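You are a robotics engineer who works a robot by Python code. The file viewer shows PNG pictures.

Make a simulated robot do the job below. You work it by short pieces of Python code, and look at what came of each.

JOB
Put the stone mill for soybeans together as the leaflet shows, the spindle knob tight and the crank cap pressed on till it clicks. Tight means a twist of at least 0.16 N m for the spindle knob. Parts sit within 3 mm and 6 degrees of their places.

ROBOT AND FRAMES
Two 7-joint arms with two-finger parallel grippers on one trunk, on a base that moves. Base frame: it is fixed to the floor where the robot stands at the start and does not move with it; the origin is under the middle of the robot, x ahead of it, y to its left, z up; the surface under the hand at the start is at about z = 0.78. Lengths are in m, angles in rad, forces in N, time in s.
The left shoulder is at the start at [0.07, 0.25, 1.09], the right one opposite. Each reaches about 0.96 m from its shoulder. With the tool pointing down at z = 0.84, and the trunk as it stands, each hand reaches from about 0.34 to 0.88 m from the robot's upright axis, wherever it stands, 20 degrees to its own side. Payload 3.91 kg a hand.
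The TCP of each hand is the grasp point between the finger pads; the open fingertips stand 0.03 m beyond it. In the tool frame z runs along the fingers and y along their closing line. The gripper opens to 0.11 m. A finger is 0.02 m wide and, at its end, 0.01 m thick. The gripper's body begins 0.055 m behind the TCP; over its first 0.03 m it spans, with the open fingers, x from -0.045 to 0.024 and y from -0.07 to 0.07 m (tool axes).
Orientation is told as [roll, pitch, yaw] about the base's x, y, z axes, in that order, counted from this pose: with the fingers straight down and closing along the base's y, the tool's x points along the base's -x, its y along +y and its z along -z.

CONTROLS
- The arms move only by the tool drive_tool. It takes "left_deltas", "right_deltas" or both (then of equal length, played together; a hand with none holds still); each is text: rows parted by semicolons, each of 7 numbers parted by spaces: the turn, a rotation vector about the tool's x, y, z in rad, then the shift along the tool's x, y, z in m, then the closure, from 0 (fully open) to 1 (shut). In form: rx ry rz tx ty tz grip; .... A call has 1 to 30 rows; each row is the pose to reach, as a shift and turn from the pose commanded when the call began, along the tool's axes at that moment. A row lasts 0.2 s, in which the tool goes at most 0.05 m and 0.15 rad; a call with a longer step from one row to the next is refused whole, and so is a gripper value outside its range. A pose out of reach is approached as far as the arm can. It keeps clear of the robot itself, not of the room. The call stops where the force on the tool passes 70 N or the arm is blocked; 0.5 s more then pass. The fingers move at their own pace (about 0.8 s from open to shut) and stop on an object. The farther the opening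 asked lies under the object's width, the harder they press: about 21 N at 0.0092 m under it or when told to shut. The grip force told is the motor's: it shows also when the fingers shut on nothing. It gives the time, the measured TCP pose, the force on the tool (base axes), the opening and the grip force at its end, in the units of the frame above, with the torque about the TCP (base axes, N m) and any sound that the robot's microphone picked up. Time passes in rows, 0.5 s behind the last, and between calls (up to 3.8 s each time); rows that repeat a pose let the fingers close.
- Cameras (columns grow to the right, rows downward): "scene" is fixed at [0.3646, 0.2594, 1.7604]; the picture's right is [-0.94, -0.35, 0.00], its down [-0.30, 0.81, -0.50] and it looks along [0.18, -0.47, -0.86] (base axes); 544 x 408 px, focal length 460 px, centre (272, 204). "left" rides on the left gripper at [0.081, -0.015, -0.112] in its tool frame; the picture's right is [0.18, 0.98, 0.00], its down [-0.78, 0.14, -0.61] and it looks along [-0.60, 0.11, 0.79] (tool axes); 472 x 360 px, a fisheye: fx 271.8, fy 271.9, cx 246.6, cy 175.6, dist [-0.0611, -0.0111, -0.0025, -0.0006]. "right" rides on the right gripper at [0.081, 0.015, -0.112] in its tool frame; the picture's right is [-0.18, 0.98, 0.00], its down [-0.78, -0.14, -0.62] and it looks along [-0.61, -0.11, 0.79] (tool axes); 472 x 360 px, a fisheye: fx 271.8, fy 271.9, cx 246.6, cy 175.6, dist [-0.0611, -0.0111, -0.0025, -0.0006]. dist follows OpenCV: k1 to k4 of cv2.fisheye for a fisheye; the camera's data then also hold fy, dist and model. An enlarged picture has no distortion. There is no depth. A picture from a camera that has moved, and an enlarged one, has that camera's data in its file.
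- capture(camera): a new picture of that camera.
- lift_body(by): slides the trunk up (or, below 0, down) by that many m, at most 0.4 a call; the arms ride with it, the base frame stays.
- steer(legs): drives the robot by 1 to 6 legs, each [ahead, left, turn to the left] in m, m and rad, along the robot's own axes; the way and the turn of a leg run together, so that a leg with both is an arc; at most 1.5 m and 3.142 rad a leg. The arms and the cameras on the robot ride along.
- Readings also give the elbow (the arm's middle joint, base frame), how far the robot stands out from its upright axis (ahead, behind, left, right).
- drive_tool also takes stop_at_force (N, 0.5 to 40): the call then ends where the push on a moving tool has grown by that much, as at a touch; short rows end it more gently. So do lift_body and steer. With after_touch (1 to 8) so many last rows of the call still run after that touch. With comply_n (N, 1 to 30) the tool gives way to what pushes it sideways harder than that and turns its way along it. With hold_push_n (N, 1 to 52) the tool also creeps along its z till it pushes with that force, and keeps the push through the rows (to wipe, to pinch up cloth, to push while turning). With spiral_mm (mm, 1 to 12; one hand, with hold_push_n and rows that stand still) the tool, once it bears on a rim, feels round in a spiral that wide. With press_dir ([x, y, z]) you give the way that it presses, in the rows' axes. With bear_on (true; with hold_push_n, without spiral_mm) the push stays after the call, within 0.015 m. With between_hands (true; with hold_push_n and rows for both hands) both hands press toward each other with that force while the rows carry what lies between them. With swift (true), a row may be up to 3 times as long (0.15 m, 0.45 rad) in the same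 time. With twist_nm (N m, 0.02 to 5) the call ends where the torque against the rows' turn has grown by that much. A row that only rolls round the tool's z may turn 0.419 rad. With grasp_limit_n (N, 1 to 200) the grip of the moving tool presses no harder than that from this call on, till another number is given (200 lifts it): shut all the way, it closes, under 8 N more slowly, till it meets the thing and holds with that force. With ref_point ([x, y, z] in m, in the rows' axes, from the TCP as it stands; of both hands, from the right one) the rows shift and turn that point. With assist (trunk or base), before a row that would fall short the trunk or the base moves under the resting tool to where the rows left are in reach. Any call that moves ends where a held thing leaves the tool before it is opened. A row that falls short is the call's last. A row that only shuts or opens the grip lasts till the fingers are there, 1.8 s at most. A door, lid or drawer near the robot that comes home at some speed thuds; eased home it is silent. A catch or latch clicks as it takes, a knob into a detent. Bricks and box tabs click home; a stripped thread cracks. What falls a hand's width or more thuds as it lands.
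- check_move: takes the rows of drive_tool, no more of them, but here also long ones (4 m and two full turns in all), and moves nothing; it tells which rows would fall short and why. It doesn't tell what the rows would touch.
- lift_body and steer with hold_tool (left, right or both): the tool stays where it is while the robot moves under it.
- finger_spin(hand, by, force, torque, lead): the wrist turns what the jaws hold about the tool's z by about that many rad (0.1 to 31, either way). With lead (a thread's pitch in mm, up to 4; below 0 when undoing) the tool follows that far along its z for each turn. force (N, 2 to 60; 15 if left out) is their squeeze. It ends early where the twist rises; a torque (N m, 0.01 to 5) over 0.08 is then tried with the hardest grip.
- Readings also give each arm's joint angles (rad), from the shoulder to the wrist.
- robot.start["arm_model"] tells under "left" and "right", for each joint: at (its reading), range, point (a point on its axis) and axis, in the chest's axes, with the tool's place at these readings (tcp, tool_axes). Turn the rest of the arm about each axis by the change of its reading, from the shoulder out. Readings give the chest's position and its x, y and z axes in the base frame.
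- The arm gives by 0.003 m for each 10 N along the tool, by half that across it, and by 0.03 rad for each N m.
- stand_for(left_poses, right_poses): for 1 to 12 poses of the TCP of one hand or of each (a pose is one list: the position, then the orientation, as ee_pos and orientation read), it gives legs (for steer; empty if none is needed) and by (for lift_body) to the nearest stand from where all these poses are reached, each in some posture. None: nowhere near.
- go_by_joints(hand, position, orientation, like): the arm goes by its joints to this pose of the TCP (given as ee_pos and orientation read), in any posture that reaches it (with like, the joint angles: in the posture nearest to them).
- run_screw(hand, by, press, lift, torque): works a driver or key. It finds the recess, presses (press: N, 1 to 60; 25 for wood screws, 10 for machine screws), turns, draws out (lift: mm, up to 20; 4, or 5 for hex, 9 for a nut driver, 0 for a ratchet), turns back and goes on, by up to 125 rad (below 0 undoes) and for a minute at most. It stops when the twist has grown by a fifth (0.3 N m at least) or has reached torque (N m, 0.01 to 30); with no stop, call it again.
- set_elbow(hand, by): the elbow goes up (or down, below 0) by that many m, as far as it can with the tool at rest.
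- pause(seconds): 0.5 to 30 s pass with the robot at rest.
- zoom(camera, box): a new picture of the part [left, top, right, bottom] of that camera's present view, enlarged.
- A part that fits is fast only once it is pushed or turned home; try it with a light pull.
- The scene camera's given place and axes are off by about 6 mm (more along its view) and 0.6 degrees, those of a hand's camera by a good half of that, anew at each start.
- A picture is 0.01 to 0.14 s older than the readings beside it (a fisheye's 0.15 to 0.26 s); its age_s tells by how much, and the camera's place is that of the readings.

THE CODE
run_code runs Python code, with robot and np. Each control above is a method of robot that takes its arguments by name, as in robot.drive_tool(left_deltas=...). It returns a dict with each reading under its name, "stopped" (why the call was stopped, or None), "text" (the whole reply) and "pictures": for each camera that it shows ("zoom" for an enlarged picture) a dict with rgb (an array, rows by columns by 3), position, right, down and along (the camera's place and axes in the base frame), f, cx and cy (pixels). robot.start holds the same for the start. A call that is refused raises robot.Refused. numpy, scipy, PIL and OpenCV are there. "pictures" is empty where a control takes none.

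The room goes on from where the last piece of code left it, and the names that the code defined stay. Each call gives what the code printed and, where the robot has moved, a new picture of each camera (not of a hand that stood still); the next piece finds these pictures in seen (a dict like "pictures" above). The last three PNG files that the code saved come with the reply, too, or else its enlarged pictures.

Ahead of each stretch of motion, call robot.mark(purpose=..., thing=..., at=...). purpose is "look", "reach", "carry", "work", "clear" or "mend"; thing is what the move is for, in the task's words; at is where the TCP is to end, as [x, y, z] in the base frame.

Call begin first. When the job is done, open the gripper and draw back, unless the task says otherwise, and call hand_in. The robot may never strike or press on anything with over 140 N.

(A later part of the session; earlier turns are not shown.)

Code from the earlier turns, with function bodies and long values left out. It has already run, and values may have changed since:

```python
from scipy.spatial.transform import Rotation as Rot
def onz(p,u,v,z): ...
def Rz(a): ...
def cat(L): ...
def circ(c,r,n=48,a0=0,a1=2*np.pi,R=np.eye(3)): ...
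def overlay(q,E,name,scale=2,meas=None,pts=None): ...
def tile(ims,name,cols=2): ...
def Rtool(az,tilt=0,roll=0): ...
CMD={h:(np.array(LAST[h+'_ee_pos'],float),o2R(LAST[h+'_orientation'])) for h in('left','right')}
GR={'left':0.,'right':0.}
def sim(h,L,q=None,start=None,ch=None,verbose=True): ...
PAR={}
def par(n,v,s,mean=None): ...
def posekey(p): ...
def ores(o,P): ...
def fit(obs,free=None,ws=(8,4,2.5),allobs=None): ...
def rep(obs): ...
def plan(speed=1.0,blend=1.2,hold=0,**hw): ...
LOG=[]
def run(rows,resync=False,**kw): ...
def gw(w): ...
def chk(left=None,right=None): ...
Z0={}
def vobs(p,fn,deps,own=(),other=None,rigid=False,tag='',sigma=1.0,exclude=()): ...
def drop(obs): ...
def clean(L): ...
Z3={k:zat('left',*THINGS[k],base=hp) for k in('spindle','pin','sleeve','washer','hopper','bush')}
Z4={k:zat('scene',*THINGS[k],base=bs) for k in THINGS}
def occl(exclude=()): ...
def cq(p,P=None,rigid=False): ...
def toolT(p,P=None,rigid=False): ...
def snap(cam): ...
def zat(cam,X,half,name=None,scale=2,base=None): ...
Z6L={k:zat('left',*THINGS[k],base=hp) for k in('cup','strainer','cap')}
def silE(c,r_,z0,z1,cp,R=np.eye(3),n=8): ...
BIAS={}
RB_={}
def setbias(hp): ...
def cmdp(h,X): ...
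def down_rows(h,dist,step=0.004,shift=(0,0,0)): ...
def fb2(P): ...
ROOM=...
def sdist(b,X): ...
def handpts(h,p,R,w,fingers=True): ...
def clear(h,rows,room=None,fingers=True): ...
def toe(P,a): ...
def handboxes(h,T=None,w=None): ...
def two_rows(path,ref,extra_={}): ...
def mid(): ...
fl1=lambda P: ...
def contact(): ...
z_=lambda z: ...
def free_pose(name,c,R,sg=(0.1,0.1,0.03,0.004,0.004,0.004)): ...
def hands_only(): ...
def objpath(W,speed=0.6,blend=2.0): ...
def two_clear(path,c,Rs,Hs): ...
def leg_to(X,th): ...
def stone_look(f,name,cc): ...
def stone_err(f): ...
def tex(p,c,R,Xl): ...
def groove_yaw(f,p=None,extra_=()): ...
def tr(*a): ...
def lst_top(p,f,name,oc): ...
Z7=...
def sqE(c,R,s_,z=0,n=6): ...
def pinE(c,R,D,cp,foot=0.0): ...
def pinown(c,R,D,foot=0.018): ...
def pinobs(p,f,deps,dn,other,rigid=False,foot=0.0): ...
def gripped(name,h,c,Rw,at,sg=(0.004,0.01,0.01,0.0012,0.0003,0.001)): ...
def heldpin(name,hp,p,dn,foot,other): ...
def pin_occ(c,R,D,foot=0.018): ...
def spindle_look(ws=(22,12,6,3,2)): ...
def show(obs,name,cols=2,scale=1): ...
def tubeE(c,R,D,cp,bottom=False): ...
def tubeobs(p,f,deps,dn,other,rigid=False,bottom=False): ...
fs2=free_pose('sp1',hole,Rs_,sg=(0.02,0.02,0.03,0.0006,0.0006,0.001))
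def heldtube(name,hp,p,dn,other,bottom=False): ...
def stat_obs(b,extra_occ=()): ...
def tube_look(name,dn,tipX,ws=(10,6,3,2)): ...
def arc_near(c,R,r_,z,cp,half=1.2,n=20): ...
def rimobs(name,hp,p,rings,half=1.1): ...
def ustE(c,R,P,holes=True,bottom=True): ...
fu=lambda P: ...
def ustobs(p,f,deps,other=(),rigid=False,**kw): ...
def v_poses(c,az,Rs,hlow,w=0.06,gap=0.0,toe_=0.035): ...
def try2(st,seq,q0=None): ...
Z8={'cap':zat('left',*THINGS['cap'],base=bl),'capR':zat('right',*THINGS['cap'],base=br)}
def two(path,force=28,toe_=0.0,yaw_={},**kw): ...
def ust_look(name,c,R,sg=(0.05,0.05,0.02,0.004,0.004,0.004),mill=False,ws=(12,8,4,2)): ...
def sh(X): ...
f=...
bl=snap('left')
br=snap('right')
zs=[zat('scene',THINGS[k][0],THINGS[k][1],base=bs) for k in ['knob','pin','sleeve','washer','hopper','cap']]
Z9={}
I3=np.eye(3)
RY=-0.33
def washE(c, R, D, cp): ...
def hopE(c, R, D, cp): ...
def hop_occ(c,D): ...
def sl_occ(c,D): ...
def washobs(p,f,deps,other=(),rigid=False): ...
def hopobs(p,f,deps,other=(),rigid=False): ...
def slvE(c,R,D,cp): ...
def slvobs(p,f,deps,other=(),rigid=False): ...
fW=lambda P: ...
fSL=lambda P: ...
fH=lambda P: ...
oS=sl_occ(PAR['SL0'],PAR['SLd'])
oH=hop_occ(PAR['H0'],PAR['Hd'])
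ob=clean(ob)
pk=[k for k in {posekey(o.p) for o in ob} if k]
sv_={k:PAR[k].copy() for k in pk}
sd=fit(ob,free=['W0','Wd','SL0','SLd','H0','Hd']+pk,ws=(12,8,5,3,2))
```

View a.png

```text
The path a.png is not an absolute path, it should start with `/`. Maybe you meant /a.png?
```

```python
par('Hd',[0.0285,0.0254,0.0486,0.036,0.0164,0.004],[0.001,0.001,0.002,0.003,0.002,0.002])
oH=hop_occ(PAR['H0'],PAR['Hd'])
ob=clean([hopobs(p,fH,['H0'],oS) for p in [Z9['hopper'],Z4['hopper'],Z7['hopper'],Z3['hopper'],Z0[('hopper','right')],Z0[('hopper','left')]]])
sd=fit(ob,free=['H0','Hd'],ws=(5,3,2)); rep(ob); drop(ob); print(PAR['H0'],PAR['Hd'])
show(ob,'a.png',3)
# knob : fluted outline
par('K0',[0.4195,-0.1192,0.7793],[0.002,0.002,0.0003]); par('Kd',[0.0145,0.0175,0.0006,0.0],[0.002,0.002,0.0005,1.0])
par('C0',[0.2932,-0.6755,0.7793],[0.002,0.002,0.0003]); par('Cd',[0.008,0.0155,0.0045,0.012],[0.002,0.002,0.001,0.002])
def capE(c,R,D,cp): return cat([circ(c+R[:,2]*D[1],D[2],24,R=R),silE(c,D[0],0,D[3],cp,R,n=8),arc_near(c,R,D[0],0,cp,1.3,20),circ(c+R[:,2]*D[3],D[0],32,R=R)])
def capobs(p,f,deps,other=(),rigid=False):
    cp=cq(p,rigid=rigid)['position']; c,R=f(PAR); D=PAR['Cd']
    return vobs(p,lambda P:capE(*f(P),P['Cd'],cp),deps+['Cd'],own=[(c,D[0]-0.0004,c[2]+0.0003,c[2]+D[3]-0.0003),(c,D[2]+0.0005,c[2]+D[3],c[2]+D[1]-0.0004)],other=list(other),rigid=rigid,tag='cap')
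fC=lambda P:(P['C0'],I3)
ob=clean([capobs(p,fC,['C0']) for p in [Z4['cap'],Z9['capR'],Z6L['cap'],Z8['cap'],Z8['capR']]])
sd=fit(ob,free=['C0','Cd'],ws=(12,8,5,3)); rep(ob); drop(ob); print(PAR['C0'],PAR['Cd'])
show(ob,'b.png',3)
ims=[overlay(cq(p),cat([circ(PAR['K0']+[0,0,0.0175],0.0145,48),circ(PAR['K0'],0.0145,48)]),None,1) for p in [Z9['knobL'],Z9['knobR'],Z4['knob']]]
tile(ims,'c.png',3)
```

```text
hop left 141 med|r| 0.32 | hop scene 149 med|r| 0.27 | hop left 149 med|r| 0.29 | hop left 125 med|r| 0.23 | hop right 139 med|r| 0.28 | hop left 151 med|r| 0.25 | 
[ 0.5766 -0.4511  0.797 ] [0.0289 0.0254 0.0486 0.0367 0.0164 0.004 ]
cap scene 83 med|r| 1.59 | cap right 65 med|r| 1.40 | cap left 86 med|r| 1.10 | cap left 91 med|r| 0.36 | cap right 92 med|r| 0.31 | 
[ 0.293  -0.6756  0.779 ] [0.0095 0.0154 0.0059 0.0125]
at 194 s; pictures: a.png, b.png, c.png
```

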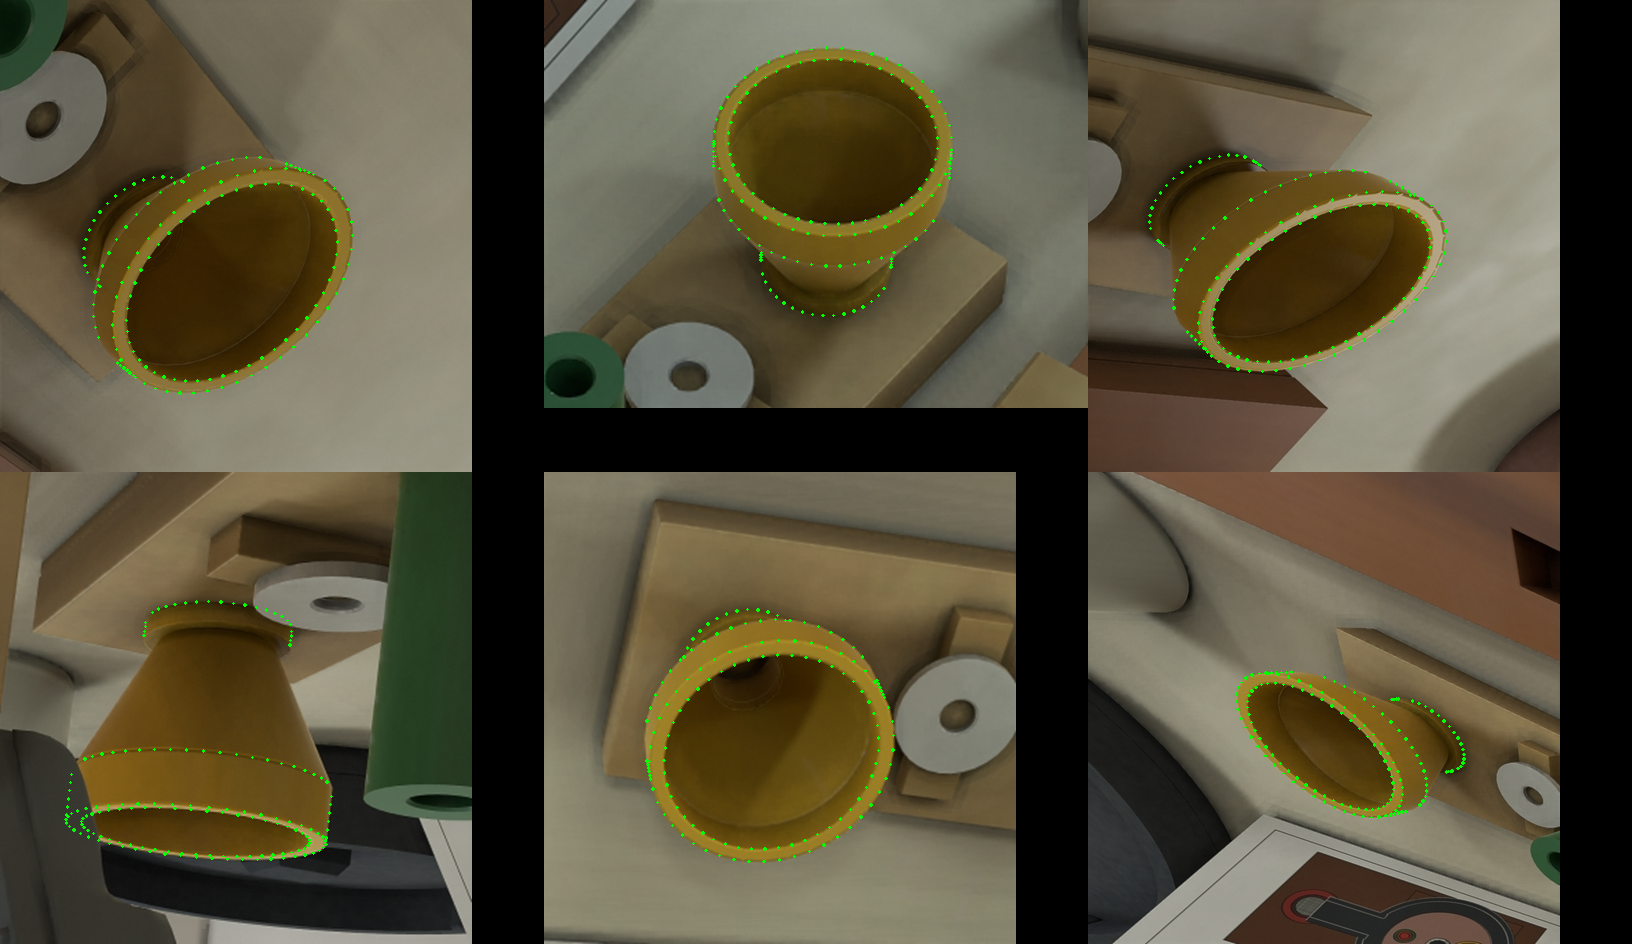

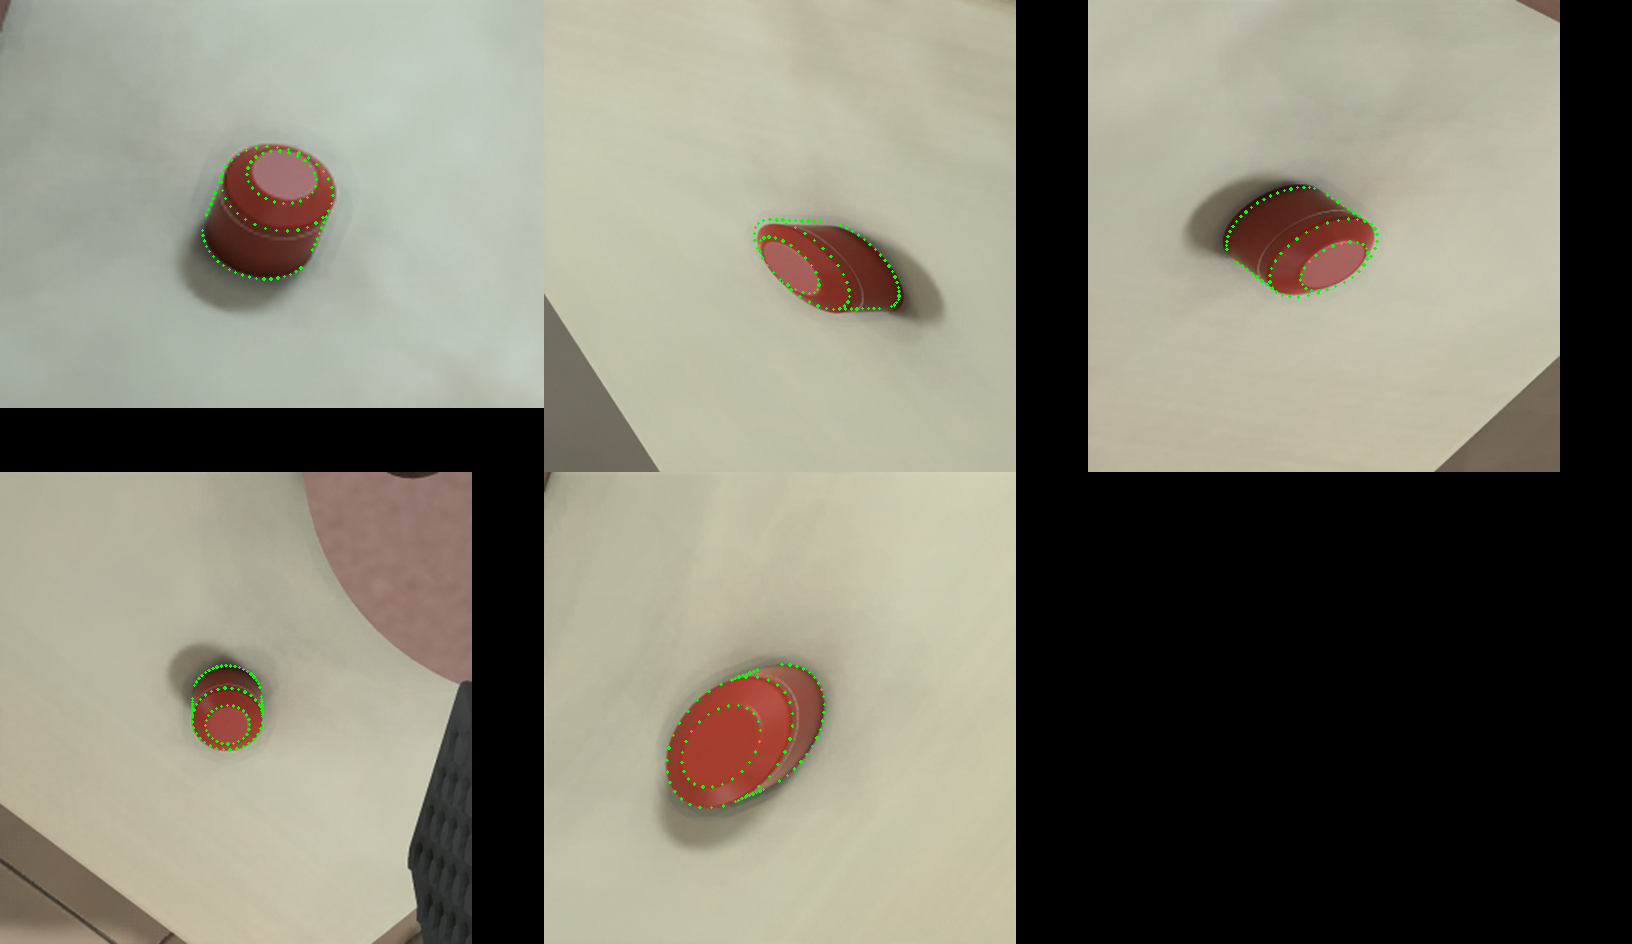

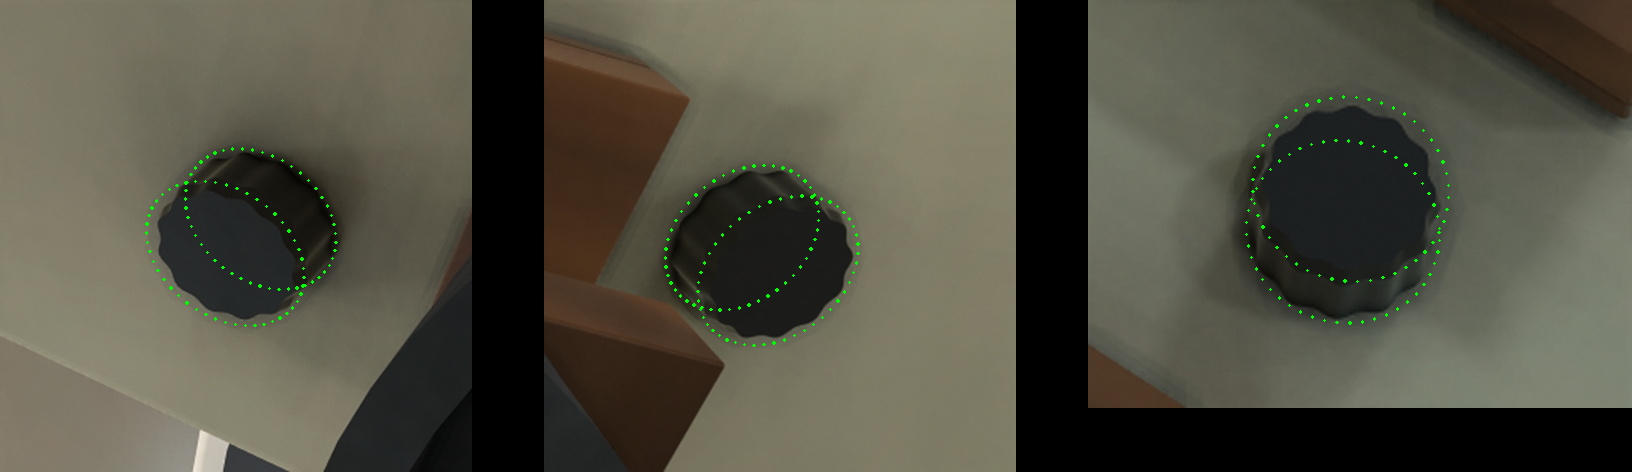

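```python
def flute(c,R,r0,a,ph,z,t):
    r_=r0+a*np.cos(12*(t-ph)); dr=-12*a*np.sin(12*(t-ph))
    X=np.c_[r_*np.cos(t),r_*np.sin(t),0*t+z]; T=np.c_[dr*np.cos(t)-r_*np.sin(t),dr*np.sin(t)+r_*np.cos(t),0*t]
    T/=np.linalg.norm(T,axis=1)[:,None]; return c+X@R.T,T@R.T
def knobE(c,R,D,cp):  # D: r top, H, amplitude, r body
    v=R.T@(cp-c); a=np.arctan2(v[1],v[0])
    return cat([flute(c,R,D[0],D[2],0,D[1],a+np.linspace(1.5,2*np.pi-1.5,50)),flute(c,R,D[3],D[2],0,0,a+np.linspace(-1.2,1.2,36))])
def knobobs(p,f,deps,other=(),rigid=False):
    cp=cq(p,rigid=rigid)['position']; return vobs(p,lambda P:knobE(*f(P),P['Kd'],cp),deps+['Kd'],other=list(other),rigid=rigid,tag='knob')
fK=lambda P:(P['K0'][:3],Rz(P['K0'][3]))
best=None
for ph in np.arange(6)*np.pi/36:
    par('K0',[0.4195,-0.1192,0.7793,ph],[0.002,0.002,0.0003,0.3]); par('Kd',[0.0126,0.0172,0.0005,0.0135],[0.001,0.001,0.0001,0.001])
    ob=clean([knobobs(p,fK,['K0']) for p in [Z9['knobL'],Z9['knobR'],Z4['knob']]])
    fit(ob,free=['K0','Kd'],ws=(8,5,3)); drop(ob)
    e=np.mean(np.concatenate([np.minimum(np.abs(ores(o,PAR)),2) for o in ob])); print(ph,e,PAR['K0'],PAR['Kd'])
    if best is None or e<best[0]: best=(e,PAR['K0'].copy(),PAR['Kd'].copy(),ob)
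PAR['K0'][:]=best[1]; PAR['Kd'][:]=best[2]; show(best[3],'a.png',3)
# pin
par('P0',[0.6247,-0.308,0.8055,0,0,RY],[0.002,0.002,0.002,0.02,0.02,0.1]); par('Pd',[0.016,0.005,0.0672,0.0035],[0.001,0.0005,0.002,0.0005])
fP=lambda P:(P['P0'][:3],Rot.from_rotvec([P['P0'][3],P['P0'][4],0]).as_matrix()@Rz(P['P0'][5]))
ob=clean([pinobs(p,fP,['P0'],'Pd',oS,foot=0.007) for p in [Z4['pin'],Z7['pin'],Z3['pin'],Z3['sleeve'],Z9['sleeve'],Z0[('pin','right')]]])
sd=fit(ob,free=['P0','Pd'],ws=(8,5,3)); rep(ob); drop(ob); print(PAR['P0'],PAR['Pd'],sd['P0']); show(ob,'b.png',3)
# bar corners
for uv in [[(Z9['washer'],758-472,118),(Z7['washer'],252,538-472)],[(Z9['washer'],801-472,168),(Z7['washer'],353,562-472)]]:
    print([onz(cq(p),u,v,0.8053) for p,u,v in uv])
print([onz(cq(Z4['washer']),u,v-408,0.8053) for u,v in [(415,681),(363,733),(178,521)]])
print([onz(cq(Z9['washer']),u-472,v,0.8053) for u,v in [(543,336),(592,383)]])
```

```text
0.0 0.8588260145581676 [ 0.4197 -0.119   0.7793  0.0079] [ 0.0126  0.018  -0.0004  0.0134]
0.08726646259971647 0.9809292674375867 [ 0.4197 -0.119   0.7793 -0.5157] [ 0.0126  0.018  -0.0003  0.0135]
0.17453292519943295 0.8338180961166026 [ 0.4197 -0.119   0.7794  0.2708] [0.0126 0.018  0.0004 0.0135]
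0.2617993877991494 0.8386240111165185 [ 0.4197 -0.119   0.7793  0.2702] [0.0126 0.018  0.0004 0.0135]
0.3490658503988659 0.8345116122221286 [ 0.4197 -0.119   0.7794  0.2709] [0.0126 0.018  0.0004 0.0135]
0.4363323129985824 0.9375729140947536 [ 0.4197 -0.1191  0.7793  0.2721] [0.0126 0.0181 0.0003 0.0135]
Pd scene 75 med|r| 0.24 | Pd left 77 med|r| 0.52 | Pd left 77 med|r| 0.29 | Pd left 77 med|r| 0.25 | Pd left 67 med|r| 0.71 | Pd right 55 med|r| 0.50 | 
[ 0.6248 -0.3088  0.804   0.0005 -0.001  -0.3268] [0.0158 0.0049 0.0694 0.0037] [0.     0.     0.     0.0008 0.0007 0.0037]
[array([ 0.6202, -0.4   ,  0.8053]), array([ 0.621 , -0.3993,  0.8053])]
[array([ 0.6159, -0.4134,  0.8053]), array([ 0.6159, -0.4129,  0.8053])]
[array([ 0.5687, -0.3965,  0.8053]), array([ 0.5731, -0.3841,  0.8053]), array([ 0.6154, -0.4129,  0.8053])]
[array([ 0.5738, -0.382 ,  0.8053]), array([ 0.5689, -0.3971,  0.8053])]
at 194 s; pictures: a.png, b.png
```

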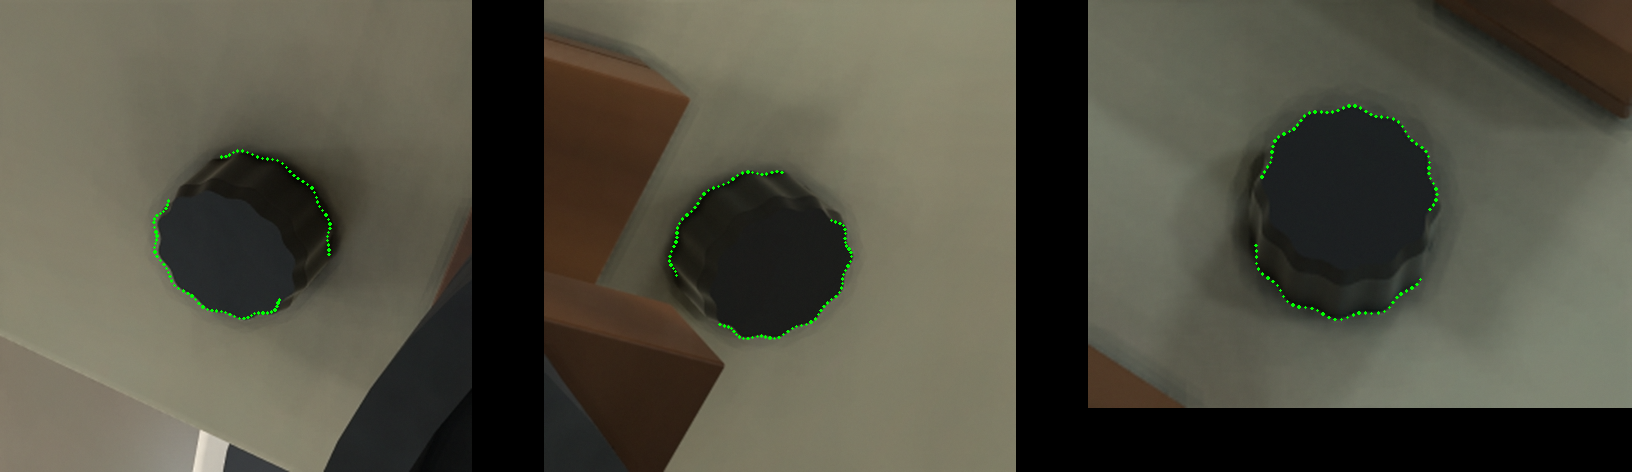

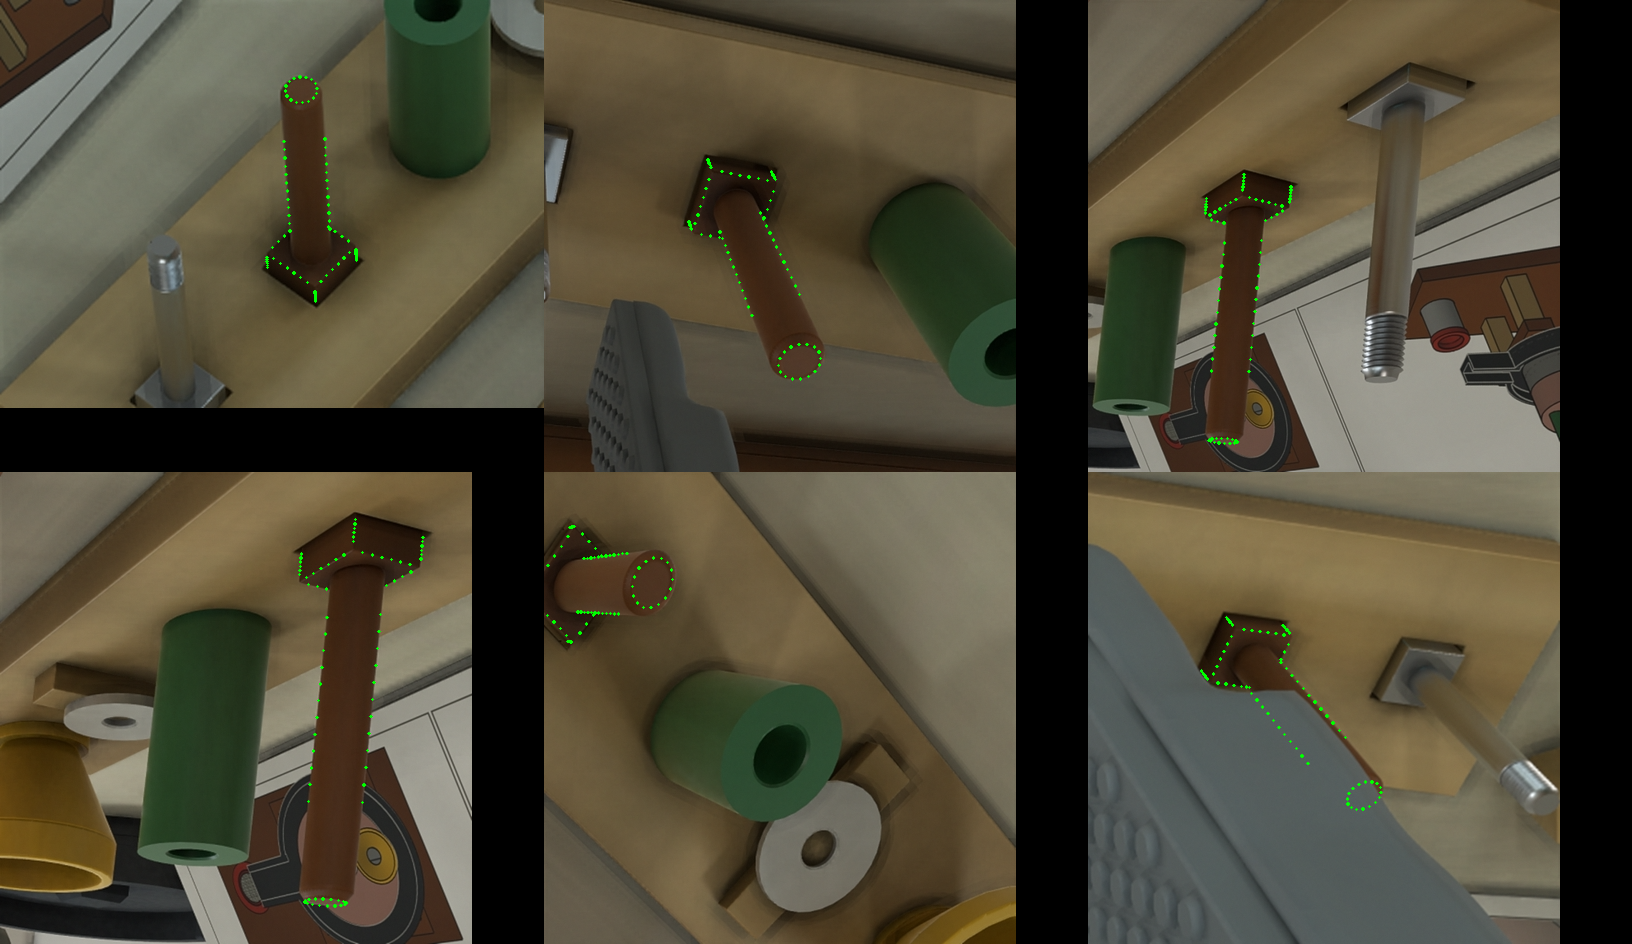

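```python
c_us,R_us=f(PAR); print('stone',c_us,Rot.from_matrix(R_us).as_rotvec())
fU=f
AX=c_us.copy()
ROOM['ustone']=(AX,0.068,0.966,1.014); ROOM['spindle']=(AX,0.005,1.01,1.031); ROOM.pop('bush',None)
ROOM['pin']=(PAR['P0'][:3].copy(),0.005,0.797,0.8735); ROOM['sleeve']=(PAR['SL0'].copy(),0.013,0.797,0.8552); ROOM['hopper']=(PAR['H0'].copy(),0.029,0.797,0.8456)
print({k:v for k,v in ROOM.items() if k in('basin','spout','board')})
print(CMD['left'][0],CMD['right'][0],GR,BIAS)
pl,Rl_=CMD['left']; pr,Rr_=CMD['right']; u=(pl-pr); u[2]=0; u/=np.linalg.norm(u); a0=np.arctan2(u[1],u[0]); print(a0)
def orb(a,r_,z): return np.array([AX[0]+r_*np.cos(a),AX[1]+r_*np.sin(a),z])
K=PAR['K0'][:3]; Wc=PAR['W0']
RK=Rtool(1.056); RW=Rtool(RY-np.pi/2)
WL=[(pl+u*0.03,Rl_,GR['left']),(orb(0.3,0.135,1.025),Rtool(0.25)),(orb(1.0,0.155,1.03),Rtool(0.7)),(np.r_[K[:2]+[-0.002,0.012],1.0],RK,gw(0.05))]
WR=[(pr-u*0.03,Rr_,GR['right']),(orb(-2.85,0.135,1.025),Rtool(-2.9)),(orb(-2.1,0.15,1.04),Rtool(-2.5)),(orb(-1.3,0.165,1.04),Rtool(-2.15)),(np.r_[Wc[:2]+[0.008,-0.004],1.0],RW,gw(0.039))]
rows=plan(0.8,1.0,left=WL,right=WR); clear('left',rows['left'][2:]); clear('right',rows['right'][2:])
ql=sim('left',WL+[(K+[0,0,0.034],RK),(K+[0,0,0.3],RK),(AX+[0,0,0.1],RK)]); qr=sim('right',WR+[(Wc+[0,0,0.029],RW),(Wc+[0,0,0.27],RW),(AX+[0,0,0.08],RW)])
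clear('left',[(K+[0,0,z],RK,gw(0.05)) for z in np.arange(0.034,0.25,0.02)]); clear('right',[(Wc+[0,0,z],RW,gw(0.039)) for z in np.arange(0.029,0.25,0.02)])
chk(left=WL+[(K+[0,0,0.034],RK)]); chk(right=WR+[(Wc+[0,0,0.029],RW)])
print([(l['time'],l['left_grip_width'],l['left_finger_force'],l['right_grip_width'],l['right_finger_force']) for l in LOG if l['left_finger_force']>2 or l['right_finger_force']>2][::3])
```

```text
stone [ 0.449  -0.2792  0.9665] [-0.0004  0.0028 -1.822 ]
{'basin': (array([ 0.4497, -0.2795,  0.    ]), 0.098, 0.8, 0.944), 'spout': (array([ 0.4175, -0.4055,  0.928 ]), array([[ 0.9689,  0.2473,  0.    ],
       [-0.2473,  0.9689, -0.    ],
       [-0.    ,  0.    ,  1.    ]]), [0.026, 0.04, 0.016]), 'board': (array([ 0.4361, -0.3327,  0.793 ]), array([[ 0.9689,  0.2473,  0.    ],
       [-0.2473,  0.9689, -0.    ],
       [-0.    ,  0.    ,  1.    ]]), [0.095, 0.165, 0.014])}
[ 0.5221 -0.2705  1.0115] [ 0.3781 -0.2939  1.011 ] {'left': np.float64(0.5909090909090909), 'right': np.float64(0.5909090909090909), 'obj': 1.0} {'right': array([0.0006, 0.0023, 0.0004]), 'left': array([ 0.0003,  0.003 , -0.0022])}
0.16109190453758032
left 12 rows; clearance {'basin': (0.043, 0), 'stone': (0.046, 0), 'railL': (0.073, 0), 'ustone': (0.042, 0)}
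right 12 rows; clearance {'basin': (0.056, 0), 'spout': (0.062, 2), 'stone': (0.06, 0), 'railR': (0.078, 9), 'ustone': (0.049, 5)}
[ 0.552 -0.266  1.012] [ 1.4   0.64 -1.63  1.7  -1.69  1.43  1.58] err 0.000 elbow [0.51 0.1  1.26]
[ 0.578 -0.239  1.025] [ 1.45  0.7  -1.66  1.71 -1.69  1.42  1.68] err 0.000 elbow [0.51 0.12 1.27]
[ 0.533 -0.149  1.03 ] [ 1.44  0.94 -1.67  1.98 -1.73  1.42  2.16] err 0.000 elbow [0.47 0.21 1.28]
[ 0.418 -0.107  1.   ] [ 1.16  1.07 -1.53  2.32 -1.93  1.48  2.72] err 0.000 elbow [0.43 0.26 1.23]
[ 0.42  -0.119  0.813] [ 0.54  0.88 -1.23  1.99 -2.34  1.38  2.53] err 0.000 elbow [0.37 0.24 1.09]
[ 0.42  -0.119  1.079] [ 1.22  1.04 -1.34  2.35 -1.74  1.65  2.75] err 0.000 elbow [0.44 0.25 1.24]
[ 0.449 -0.279  1.067] [ 1.45  0.61 -1.59  2.   -1.7   1.53  2.86] err 0.000 elbow [0.52 0.08 1.27]
[ 0.348 -0.299  1.011] [ 1.55  0.2  -1.87  1.99  1.4  -1.29  1.27] err 0.000 elbow [ 0.27 -0.65  1.3 ]
[ 0.32  -0.318  1.025] [ 1.54  0.27 -1.83  2.08  1.41 -1.35  1.18] err 0.000 elbow [ 0.25 -0.67  1.3 ]
[ 0.373 -0.409  1.04 ] [ 1.55  0.46 -1.78  1.98  1.46 -1.37  0.49] err 0.000 elbow [ 0.2  -0.73  1.3 ]
[ 0.493 -0.438  1.04 ] [ 1.53  0.34 -1.74  1.56  1.54 -1.38 -0.16] err 0.000 elbow [ 0.23 -0.69  1.3 ]
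[ 0.602 -0.403  1.   ] [ 1.42  0.04 -1.67  1.03  1.5  -1.4  -0.65] err 0.000 elbow [ 0.29 -0.59  1.25]
[ 0.594 -0.399  0.837] [ 1.13 -0.06 -1.58  0.76  1.25 -1.26 -0.78] err 0.000 elbow [ 0.27 -0.54  1.15]
[ 0.594 -0.399  1.078] [ 1.51  0.08 -1.61  1.13  1.54 -1.51 -0.6 ] err 0.000 elbow [ 0.29 -0.6   1.29]
[ 0.449 -0.279  1.047] [ 1.51  0.09 -1.71  1.65  1.5  -1.43 -0.08] err 0.000 elbow [ 0.29 -0.61  1.29]
left 11 rows; clearance {'table': (0.001, 0), 'basin': (0.011, 0), 'stone': (0.041, 0), 'railL': (0.022, 0), 'board': (0.02, 0), 'ustone': (0.041, 2)}
right 12 rows; clearance {'leaflet': (0.065, 0), 'table': (0.027, 0), 'basin': (0.013, 2), 'spout': (0.07, 0), 'stone': (0.043, 3), 'pin': (0.057, 0), 'sleeve': (0.025, 1), 'hopper': (0.022, 0), 'rackb': (0.01, 0), 'railR': (0.013, 1), 'board': (0.045, 0), 'ustone': (0.043, 1)}
left 5 rows: every row is in reach
right 6 rows: every row is in reach
[(6.3, 0.0295, 21.3, 0.1102, 0.1), (14.6, 0.0295, 21.1, 0.1102, 0.0), (29.4, 0.0297, 20.7, 0.1102, 0.1), (41.4, 0.0298, 21.1, 0.1102, 0.1), (53.7, 0.0295, 20.8, 0.1102, 0.0), (63.6, 0.0376, 20.5, 0.1102, 0.1), (72.8, 0.0377, 21.0, 0.1102, 0.1), (83.4, 0.0597, 0.0, 0.0576, 20.6), (92.1, 0.0597, 0.0, 0.0625, 21.0), (102.8, 0.0597, 0.1, 0.0298, 21.0), (113.2, 0.0597, 0.0, 0.0298, 20.8), (128.1, 0.0, 15.0, 0.0, 15.8), (135.4, 0.0, 15.3, 0.0, 16.4), (139.9, 0.0, 15.0, 0.0, 16.5), (146.8, 0.007, 21.4, 0.0, 16.2), (152.5, 0.007, 21.4, 0.0, 16.6), (158.7, 0.0338, 0.1, 0.0, 16.5), (165.9, 0.0161, 20.9, 0.0, 16.5), (170.5, 0.0451, 0.1, 0.0, 16.2), (184.3, 0.0476, 4.9, 0.0476, 6.6), (191.5, 0.0477, 4.7, 0.0476, 6.7)]
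at 194 s; pictures: scene
```

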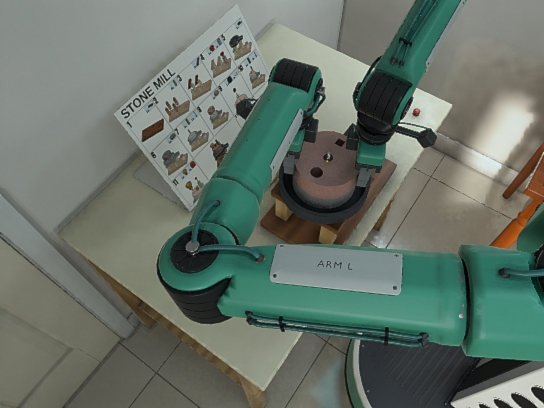

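```python
pre={'left':[(pl+u*s_,Rl_,GR['left']) for s_ in(0.010,0.024)],'right':[(pr-u*s_,Rr_,GR['right']) for s_ in(0.010,0.024)]}
sav=dict(CMD); CMD['left']=pre['left'][-1][:2]; CMD['right']=pre['right'][-1][:2]
WL=[(pl+u*0.052+[0,0,0.004],Rl_,GR['left']),(orb(0.5,0.155,1.025),Rtool(0.4)),(orb(1.1,0.17,1.025),Rtool(0.75)),(np.r_[K[:2]+[0.01,0.012],0.99],RK,gw(0.05))]
WR=[(pr-u*0.052+[0,0,0.004],Rr_,GR['right']),(orb(-2.65,0.145,1.03),Rtool(-2.8)),(orb(-2.0,0.15,1.04),Rtool(-2.5)),(orb(-1.3,0.165,1.04),Rtool(-2.15)),(np.r_[Wc[:2]+[-0.004,-0.006],1.0],RW,gw(0.039))]
rows=plan(0.8,1.0,left=WL,right=WR); CMD.update(sav)
rows={h:pre[h]+rows[h] for h in rows}
for h,off in(('left',-u*0.012),('right',u*0.012)):
    clear(h,[(p+off,R,g) for p,R,g in rows[h][3:]]); print(np.round([np.linalg.norm((r[0]+off-AX)[:2]) for r in rows[h]],3))
robot.mark(purpose='reach',thing='washer (right hand) and spindle knob (left hand), after letting go of the upper stone',at=[float(v) for v in WR[-1][0]])
r=run(rows,resync=True)
```

```text
left 12 rows; clearance {'basin': (0.039, 0), 'stone': (0.036, 0), 'railL': (0.07, 0), 'ustone': (0.033, 0)}
[0.072 0.086 0.093 0.111 0.122 0.131 0.14  0.143 0.147 0.155 0.16  0.16  0.164 0.17  0.173]
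right 12 rows; clearance {'basin': (0.044, 0), 'spout': (0.061, 3), 'stone': (0.043, 0), 'railR': (0.076, 0), 'ustone': (0.036, 0)}
[0.07  0.084 0.094 0.115 0.127 0.13  0.132 0.14  0.143 0.15  0.162 0.17  0.179 0.192 0.197]
>> left joints allow a turn about the tool's z of: [5.76, -0.349] / right joints allow a turn about the tool's z of: [3.665, -2.269]
left t 197.8 pos [ 0.4167 -0.1087  0.9886] err mm [-13.   -1.7  -1.4] rot [ 0.003 -0.003  0.006] F [0.1, 0.4, 0.2] T [-0.03, 0.0, -0.01] w 0.0502 0.1 q [ 1.18  1.07 -1.58  2.32 -1.95  1.45  2.74]
right t 197.8 pos [ 0.6006 -0.4068  0.9982] err mm [10.2 -1.9 -1.8] rot [0.    0.001 0.004] F [0.3, 0.1, -0.3] T [-0.02, 0.0, -0.03] w 0.0397 0.0 q [ 1.54  0.03 -1.9   1.05  1.71 -1.27 -0.64]
at 198 s; pictures: scene, right, left
```

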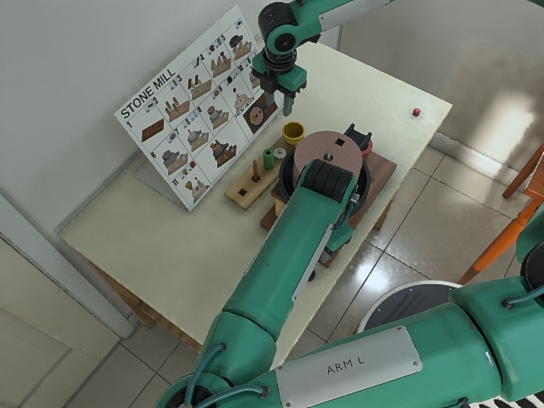

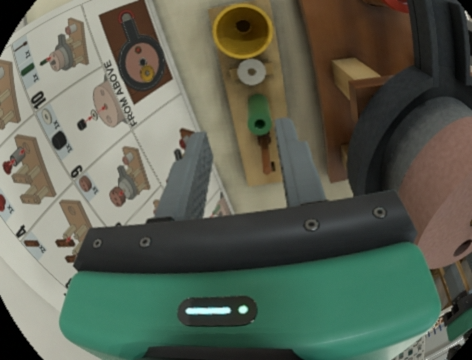

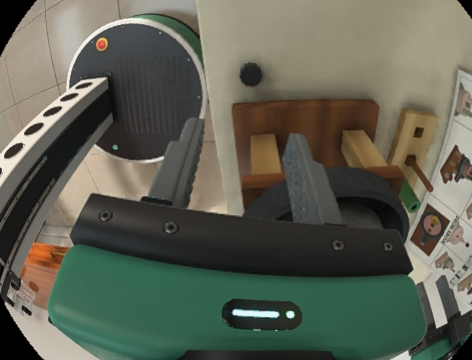

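```python
bs=snap('scene'); bl=snap('left'); br=snap('right')
oc=hands_only()
pW=zat('right',Wc,0.07,base=br); pK=zat('left',K+[0,0,0.01],0.03,base=bl); pU=zat('scene',AX+[0,0,0.045],0.08,base=bs)
pU2=zat('right',AX+[0.03,-0.02,0.03],0.06,base=br)
ob=clean([washobs(pW,fW,['W0'],oS+oH),slvobs(pW,fSL,['SL0'],oc),hopobs(pW,fH,['H0']),knobobs(pK,fK,['K0'])])
sd=fit(ob,free=[posekey(br),posekey(bl)],ws=(16,10,5,3)); rep(ob); print(PAR[posekey(br)],PAR[posekey(bl)])
fU=free_pose('us_f',c_us,R_us,(0.002,0.002,0.05,0.001,0.001,0.0003))
ob2=clean([ustobs(pU,fU,['us_f'],occl())])
sd=fit(ob2,free=['us_f'],ws=(10,5,3)); rep(ob2); print(PAR['us_f'],sd['us_f']); drop(ob+ob2)
show(ob+ob2,'a.png',3)
setbias(bl); setbias(br); print(BIAS,{h:Rot.from_matrix(RB_[h]).as_rotvec() for h in RB_})
```

```text
wash right 88 med|r| 0.30 | slv right 82 med|r| 0.37 | hop right 79 med|r| 0.53 | knob left 86 med|r| 0.23 | 
[-0.0004 -0.0008  0.0009  0.     -0.0005 -0.0006] [ 0.0009 -0.0005 -0.0003 -0.0006 -0.0011 -0.0003]
ust scene 22 med|r| 0.12 | 
[-0.0001  0.0002  0.0003 -0.0001 -0.0006  0.0001] [0.002  0.0019 0.05   0.0002 0.0003 0.0003]
{'right': array([0.0005, 0.0018, 0.0009]), 'left': array([-0.0005,  0.0002,  0.0002])} {'right': array([ 0.0033, -0.0005,  0.0035]), 'left': array([ 0.0005, -0.0012,  0.004 ])}
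at 198 s; pictures: a.png
```

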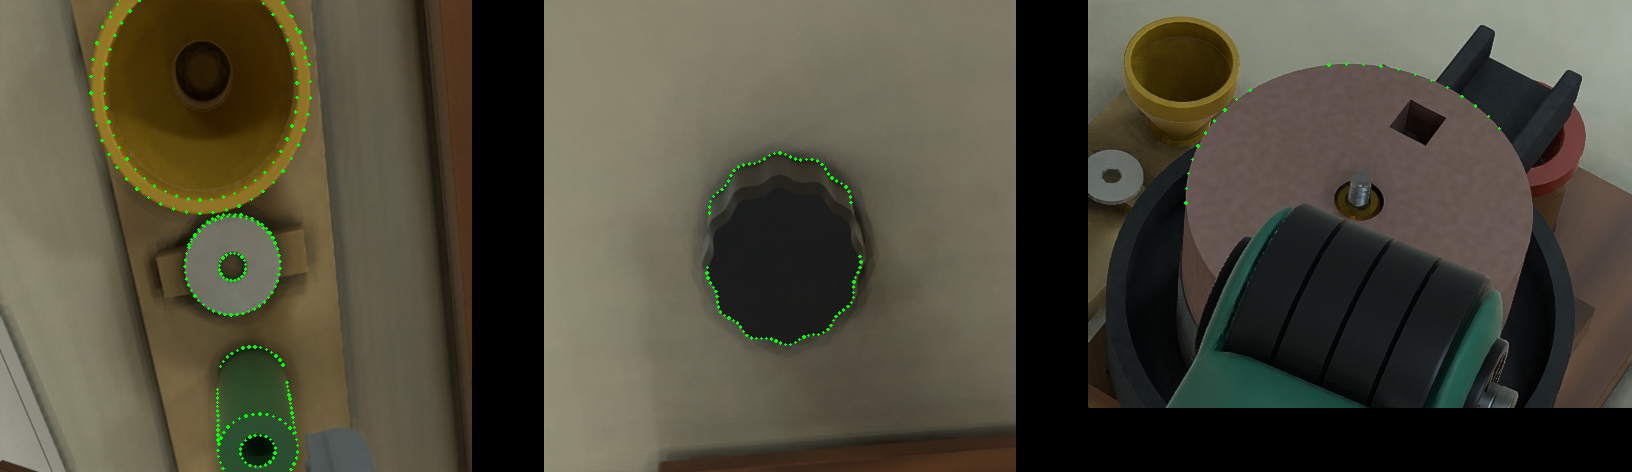

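```python
RKc=RB_['left'].T@RK; RWc=RB_['right'].T@RW
WL=[(cmdp('left',K+[0,0,0.165]),RKc,gw(0.046)),(cmdp('left',K+[0,0,0.0352]),RKc,gw(0.042))]
WR=[(cmdp('right',Wc+[0.002,-0.001,0.15]),RWc,gw(0.039)),(cmdp('right',np.r_[Wc[:2],0.8412]),RWc,gw(0.039))]
rows=plan(0.6,0.8,left=WL,right=WR); clear('left',rows['left']); clear('right',rows['right'])
robot.mark(purpose='reach',thing='washer (right hand) and spindle knob (left hand)',at=[float(v) for v in WR[-1][0]])
r=run(rows)
bl=snap('left'); br=snap('right')
pW=zat('right',Wc,0.04,base=br); pK=zat('left',K+[0,0,0.01],0.035,base=bl)
ob=clean([washobs(pW,fW,['W0'],oS+oH+hands_only()),knobobs(pK,fK,['K0'],hands_only())])
sd=fit(ob,free=[posekey(br),posekey(bl)],ws=(16,10,5,3)); rep(ob); drop(ob)
for b,X in((bl,K),(br,Wc)):
    tp,tR=toolT(b); print(b['cam'],tp,'object in tool',tR.T@(X-tp),'z',tR[:,2])
show(ob,'a.png',2,scale=2)
```

```text
left 8 rows; clearance {'table': (0.004, 7), 'basin': (0.008, 4), 'stone': (0.038, 5), 'railL': (0.02, 7), 'board': (0.018, 7), 'ustone': (0.038, 5)}
right 8 rows; clearance {'leaflet': (0.066, 7), 'table': (0.031, 7), 'basin': (0.014, 7), 'spout': (0.07, 7), 'stone': (0.044, 7), 'pin': (0.061, 7), 'sleeve': (0.027, 7), 'hopper': (0.02, 7), 'rackb': (0.013, 7), 'railR': (0.013, 7), 'board': (0.045, 7), 'ustone': (0.044, 6)}
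>> left joints allow a turn about the tool's z of: [6.109, -0.349] / right joints allow a turn about the tool's z of: [3.665, -2.269]
left t 200.0 pos [ 0.4194 -0.1212  0.8142] err mm [-0.8 -2.  -0.2] rot [-0.003  0.004 -0.001] F [-0.1, 0.0, 0.4] T [-0.02, 0.0, -0.03] w 0.0421 0.1 q [ 0.93  0.91 -1.72  2.   -2.24  1.18  2.71]
right t 200.0 pos [ 0.5945 -0.3998  0.8395] err mm [ 0.7  0.9 -0.8] rot [-0.004 -0.001 -0.001] F [-0.2, 0.7, 0.3] T [0.01, -0.01, 0.0] w 0.0397 0.1 q [ 1.29 -0.08 -1.98  0.79  1.63 -1.1  -0.72]
wash right 59 med|r| 0.51 | knob left 86 med|r| 0.20 | 
left [ 0.4192 -0.1197  0.8131] object in tool [0.001  0.0002 0.0337] z [-0.005 -0.001 -1.   ]
right [ 0.5948 -0.3986  0.8413] object in tool [0.0002 0.0004 0.0332] z [-0.0014 -0.0057 -1.    ]
at 200 s; pictures: scene, right, left, a.png
```

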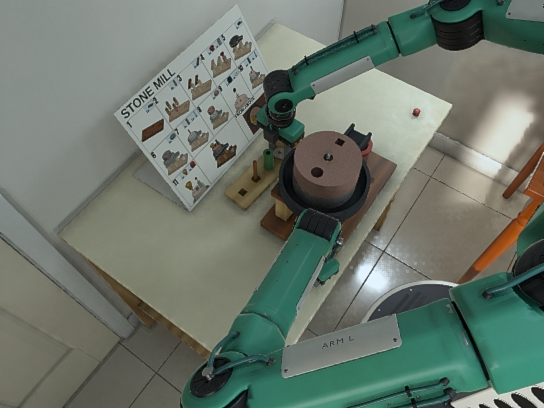

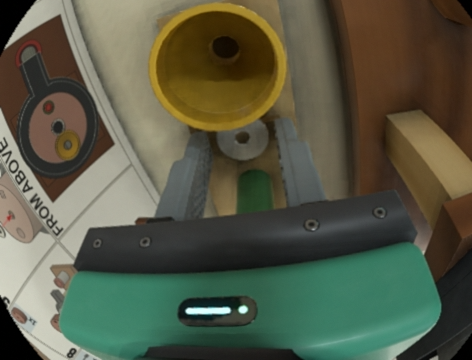

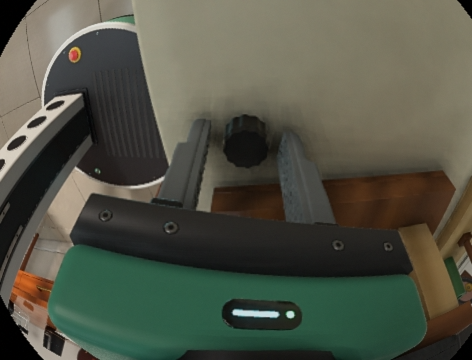

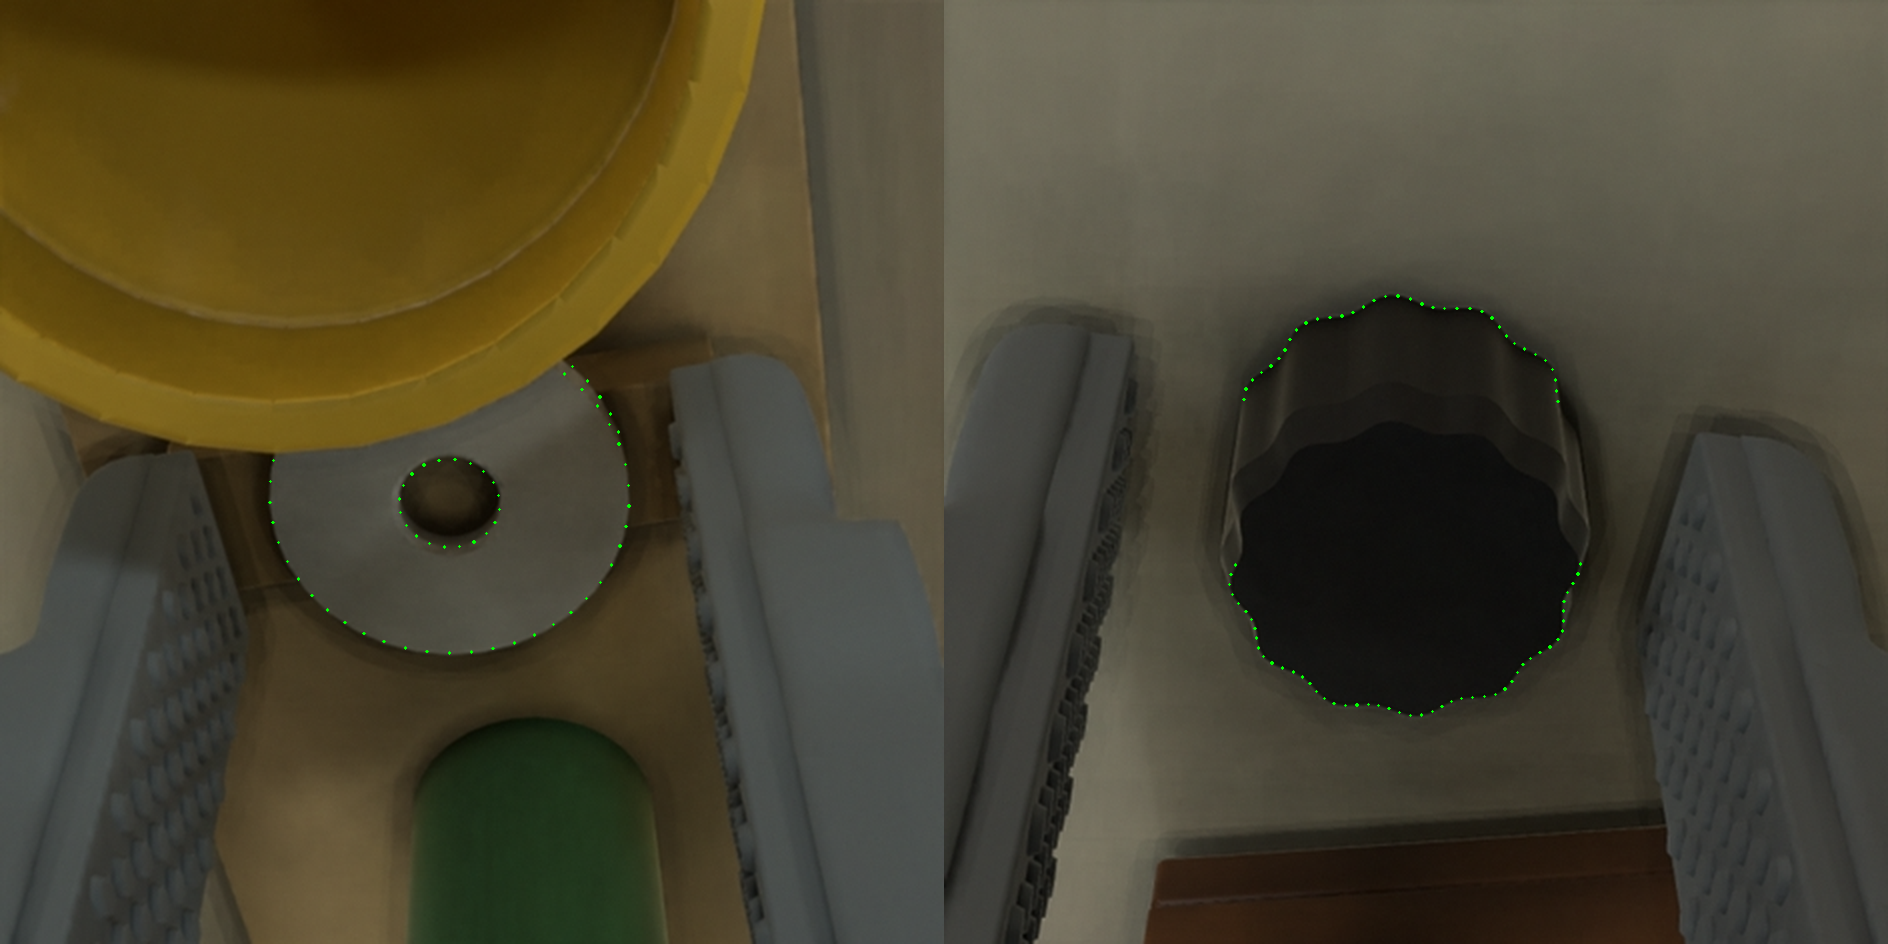

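```python
bs=snap('scene'); pU=zat('scene',AX+[0,0,0.045],0.08,base=bs); pUb=zat('scene',AX+[0,-0.02,0.05],0.045,base=bs)
fs_top=lambda P:fs2(P)
ob2=clean([ustobs(pU,fU,['us_f'],hands_only()),ustobs(pUb,fU,['us_f'],hands_only())])
sd=fit(ob2,free=['us_f'],ws=(8,5,3)); rep(ob2); print(PAR['us_f'],sd['us_f']); drop(ob2); show(ob2,'a.png',2)
p,R=CMD['left']; p=p+R@[0.0008,0.0001,-0.0007]
robot.mark(purpose='reach',thing='spindle knob',at=[float(v) for v in p])
r=run({'left':[(p,R,gw(0.034)),(p,R,1.0),(p,R,1.0)]},grasp_limit_n=200)
robot.mark(purpose='reach',thing='washer',at=[float(Wc[0]),float(Wc[1]),0.8365])
r=run({'right':down_rows('right',0.008,0.001)},stop_at_force=2.0)
```

```text
ust scene 151 med|r| 0.11 | ust scene 77 med|r| 0.21 | 
[-0.0014 -0.0003  0.0153 -0.0001 -0.0005  0.0001] [0.001  0.0013 0.0011 0.0001 0.0002 0.0002]
>> left joints allow a turn about the tool's z of: [6.109, -0.349]
left t 200.9 pos [ 0.4203 -0.1213  0.8151] err mm [-0.4 -2.8  0. ] rot [-0.004  0.003 -0.001] F [-0.1, -1.1, 0.0] T [0.04, 0.02, -0.02] w 0.0271 20.7 q [ 0.93  0.91 -1.71  2.   -2.24  1.18  2.71]
>> right joints allow a turn about the tool's z of: [3.665, -2.094] / stopped in row 6 (right hand): the force on the tool changed by as much as was asked; the commanded pose now lies on the row's line, as far along as the tool got
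right t 202.6 pos [ 0.5935 -0.4006  0.8358] err mm [-0.3  0.1  3.5] rot [-0.004 -0.001 -0.001] F [1.0, 0.2, 1.0] T [0.03, -0.01, -0.01] w 0.0396 0.0 q [ 1.28 -0.09 -1.98  0.78  1.63 -1.1  -0.73]
STOPPED stopped in row 6 (right hand): the force on the tool changed by as much as was asked; the commanded pose now lies on the row's line, as far along as the tool got
at 203 s; pictures: scene, right, left, a.png
```

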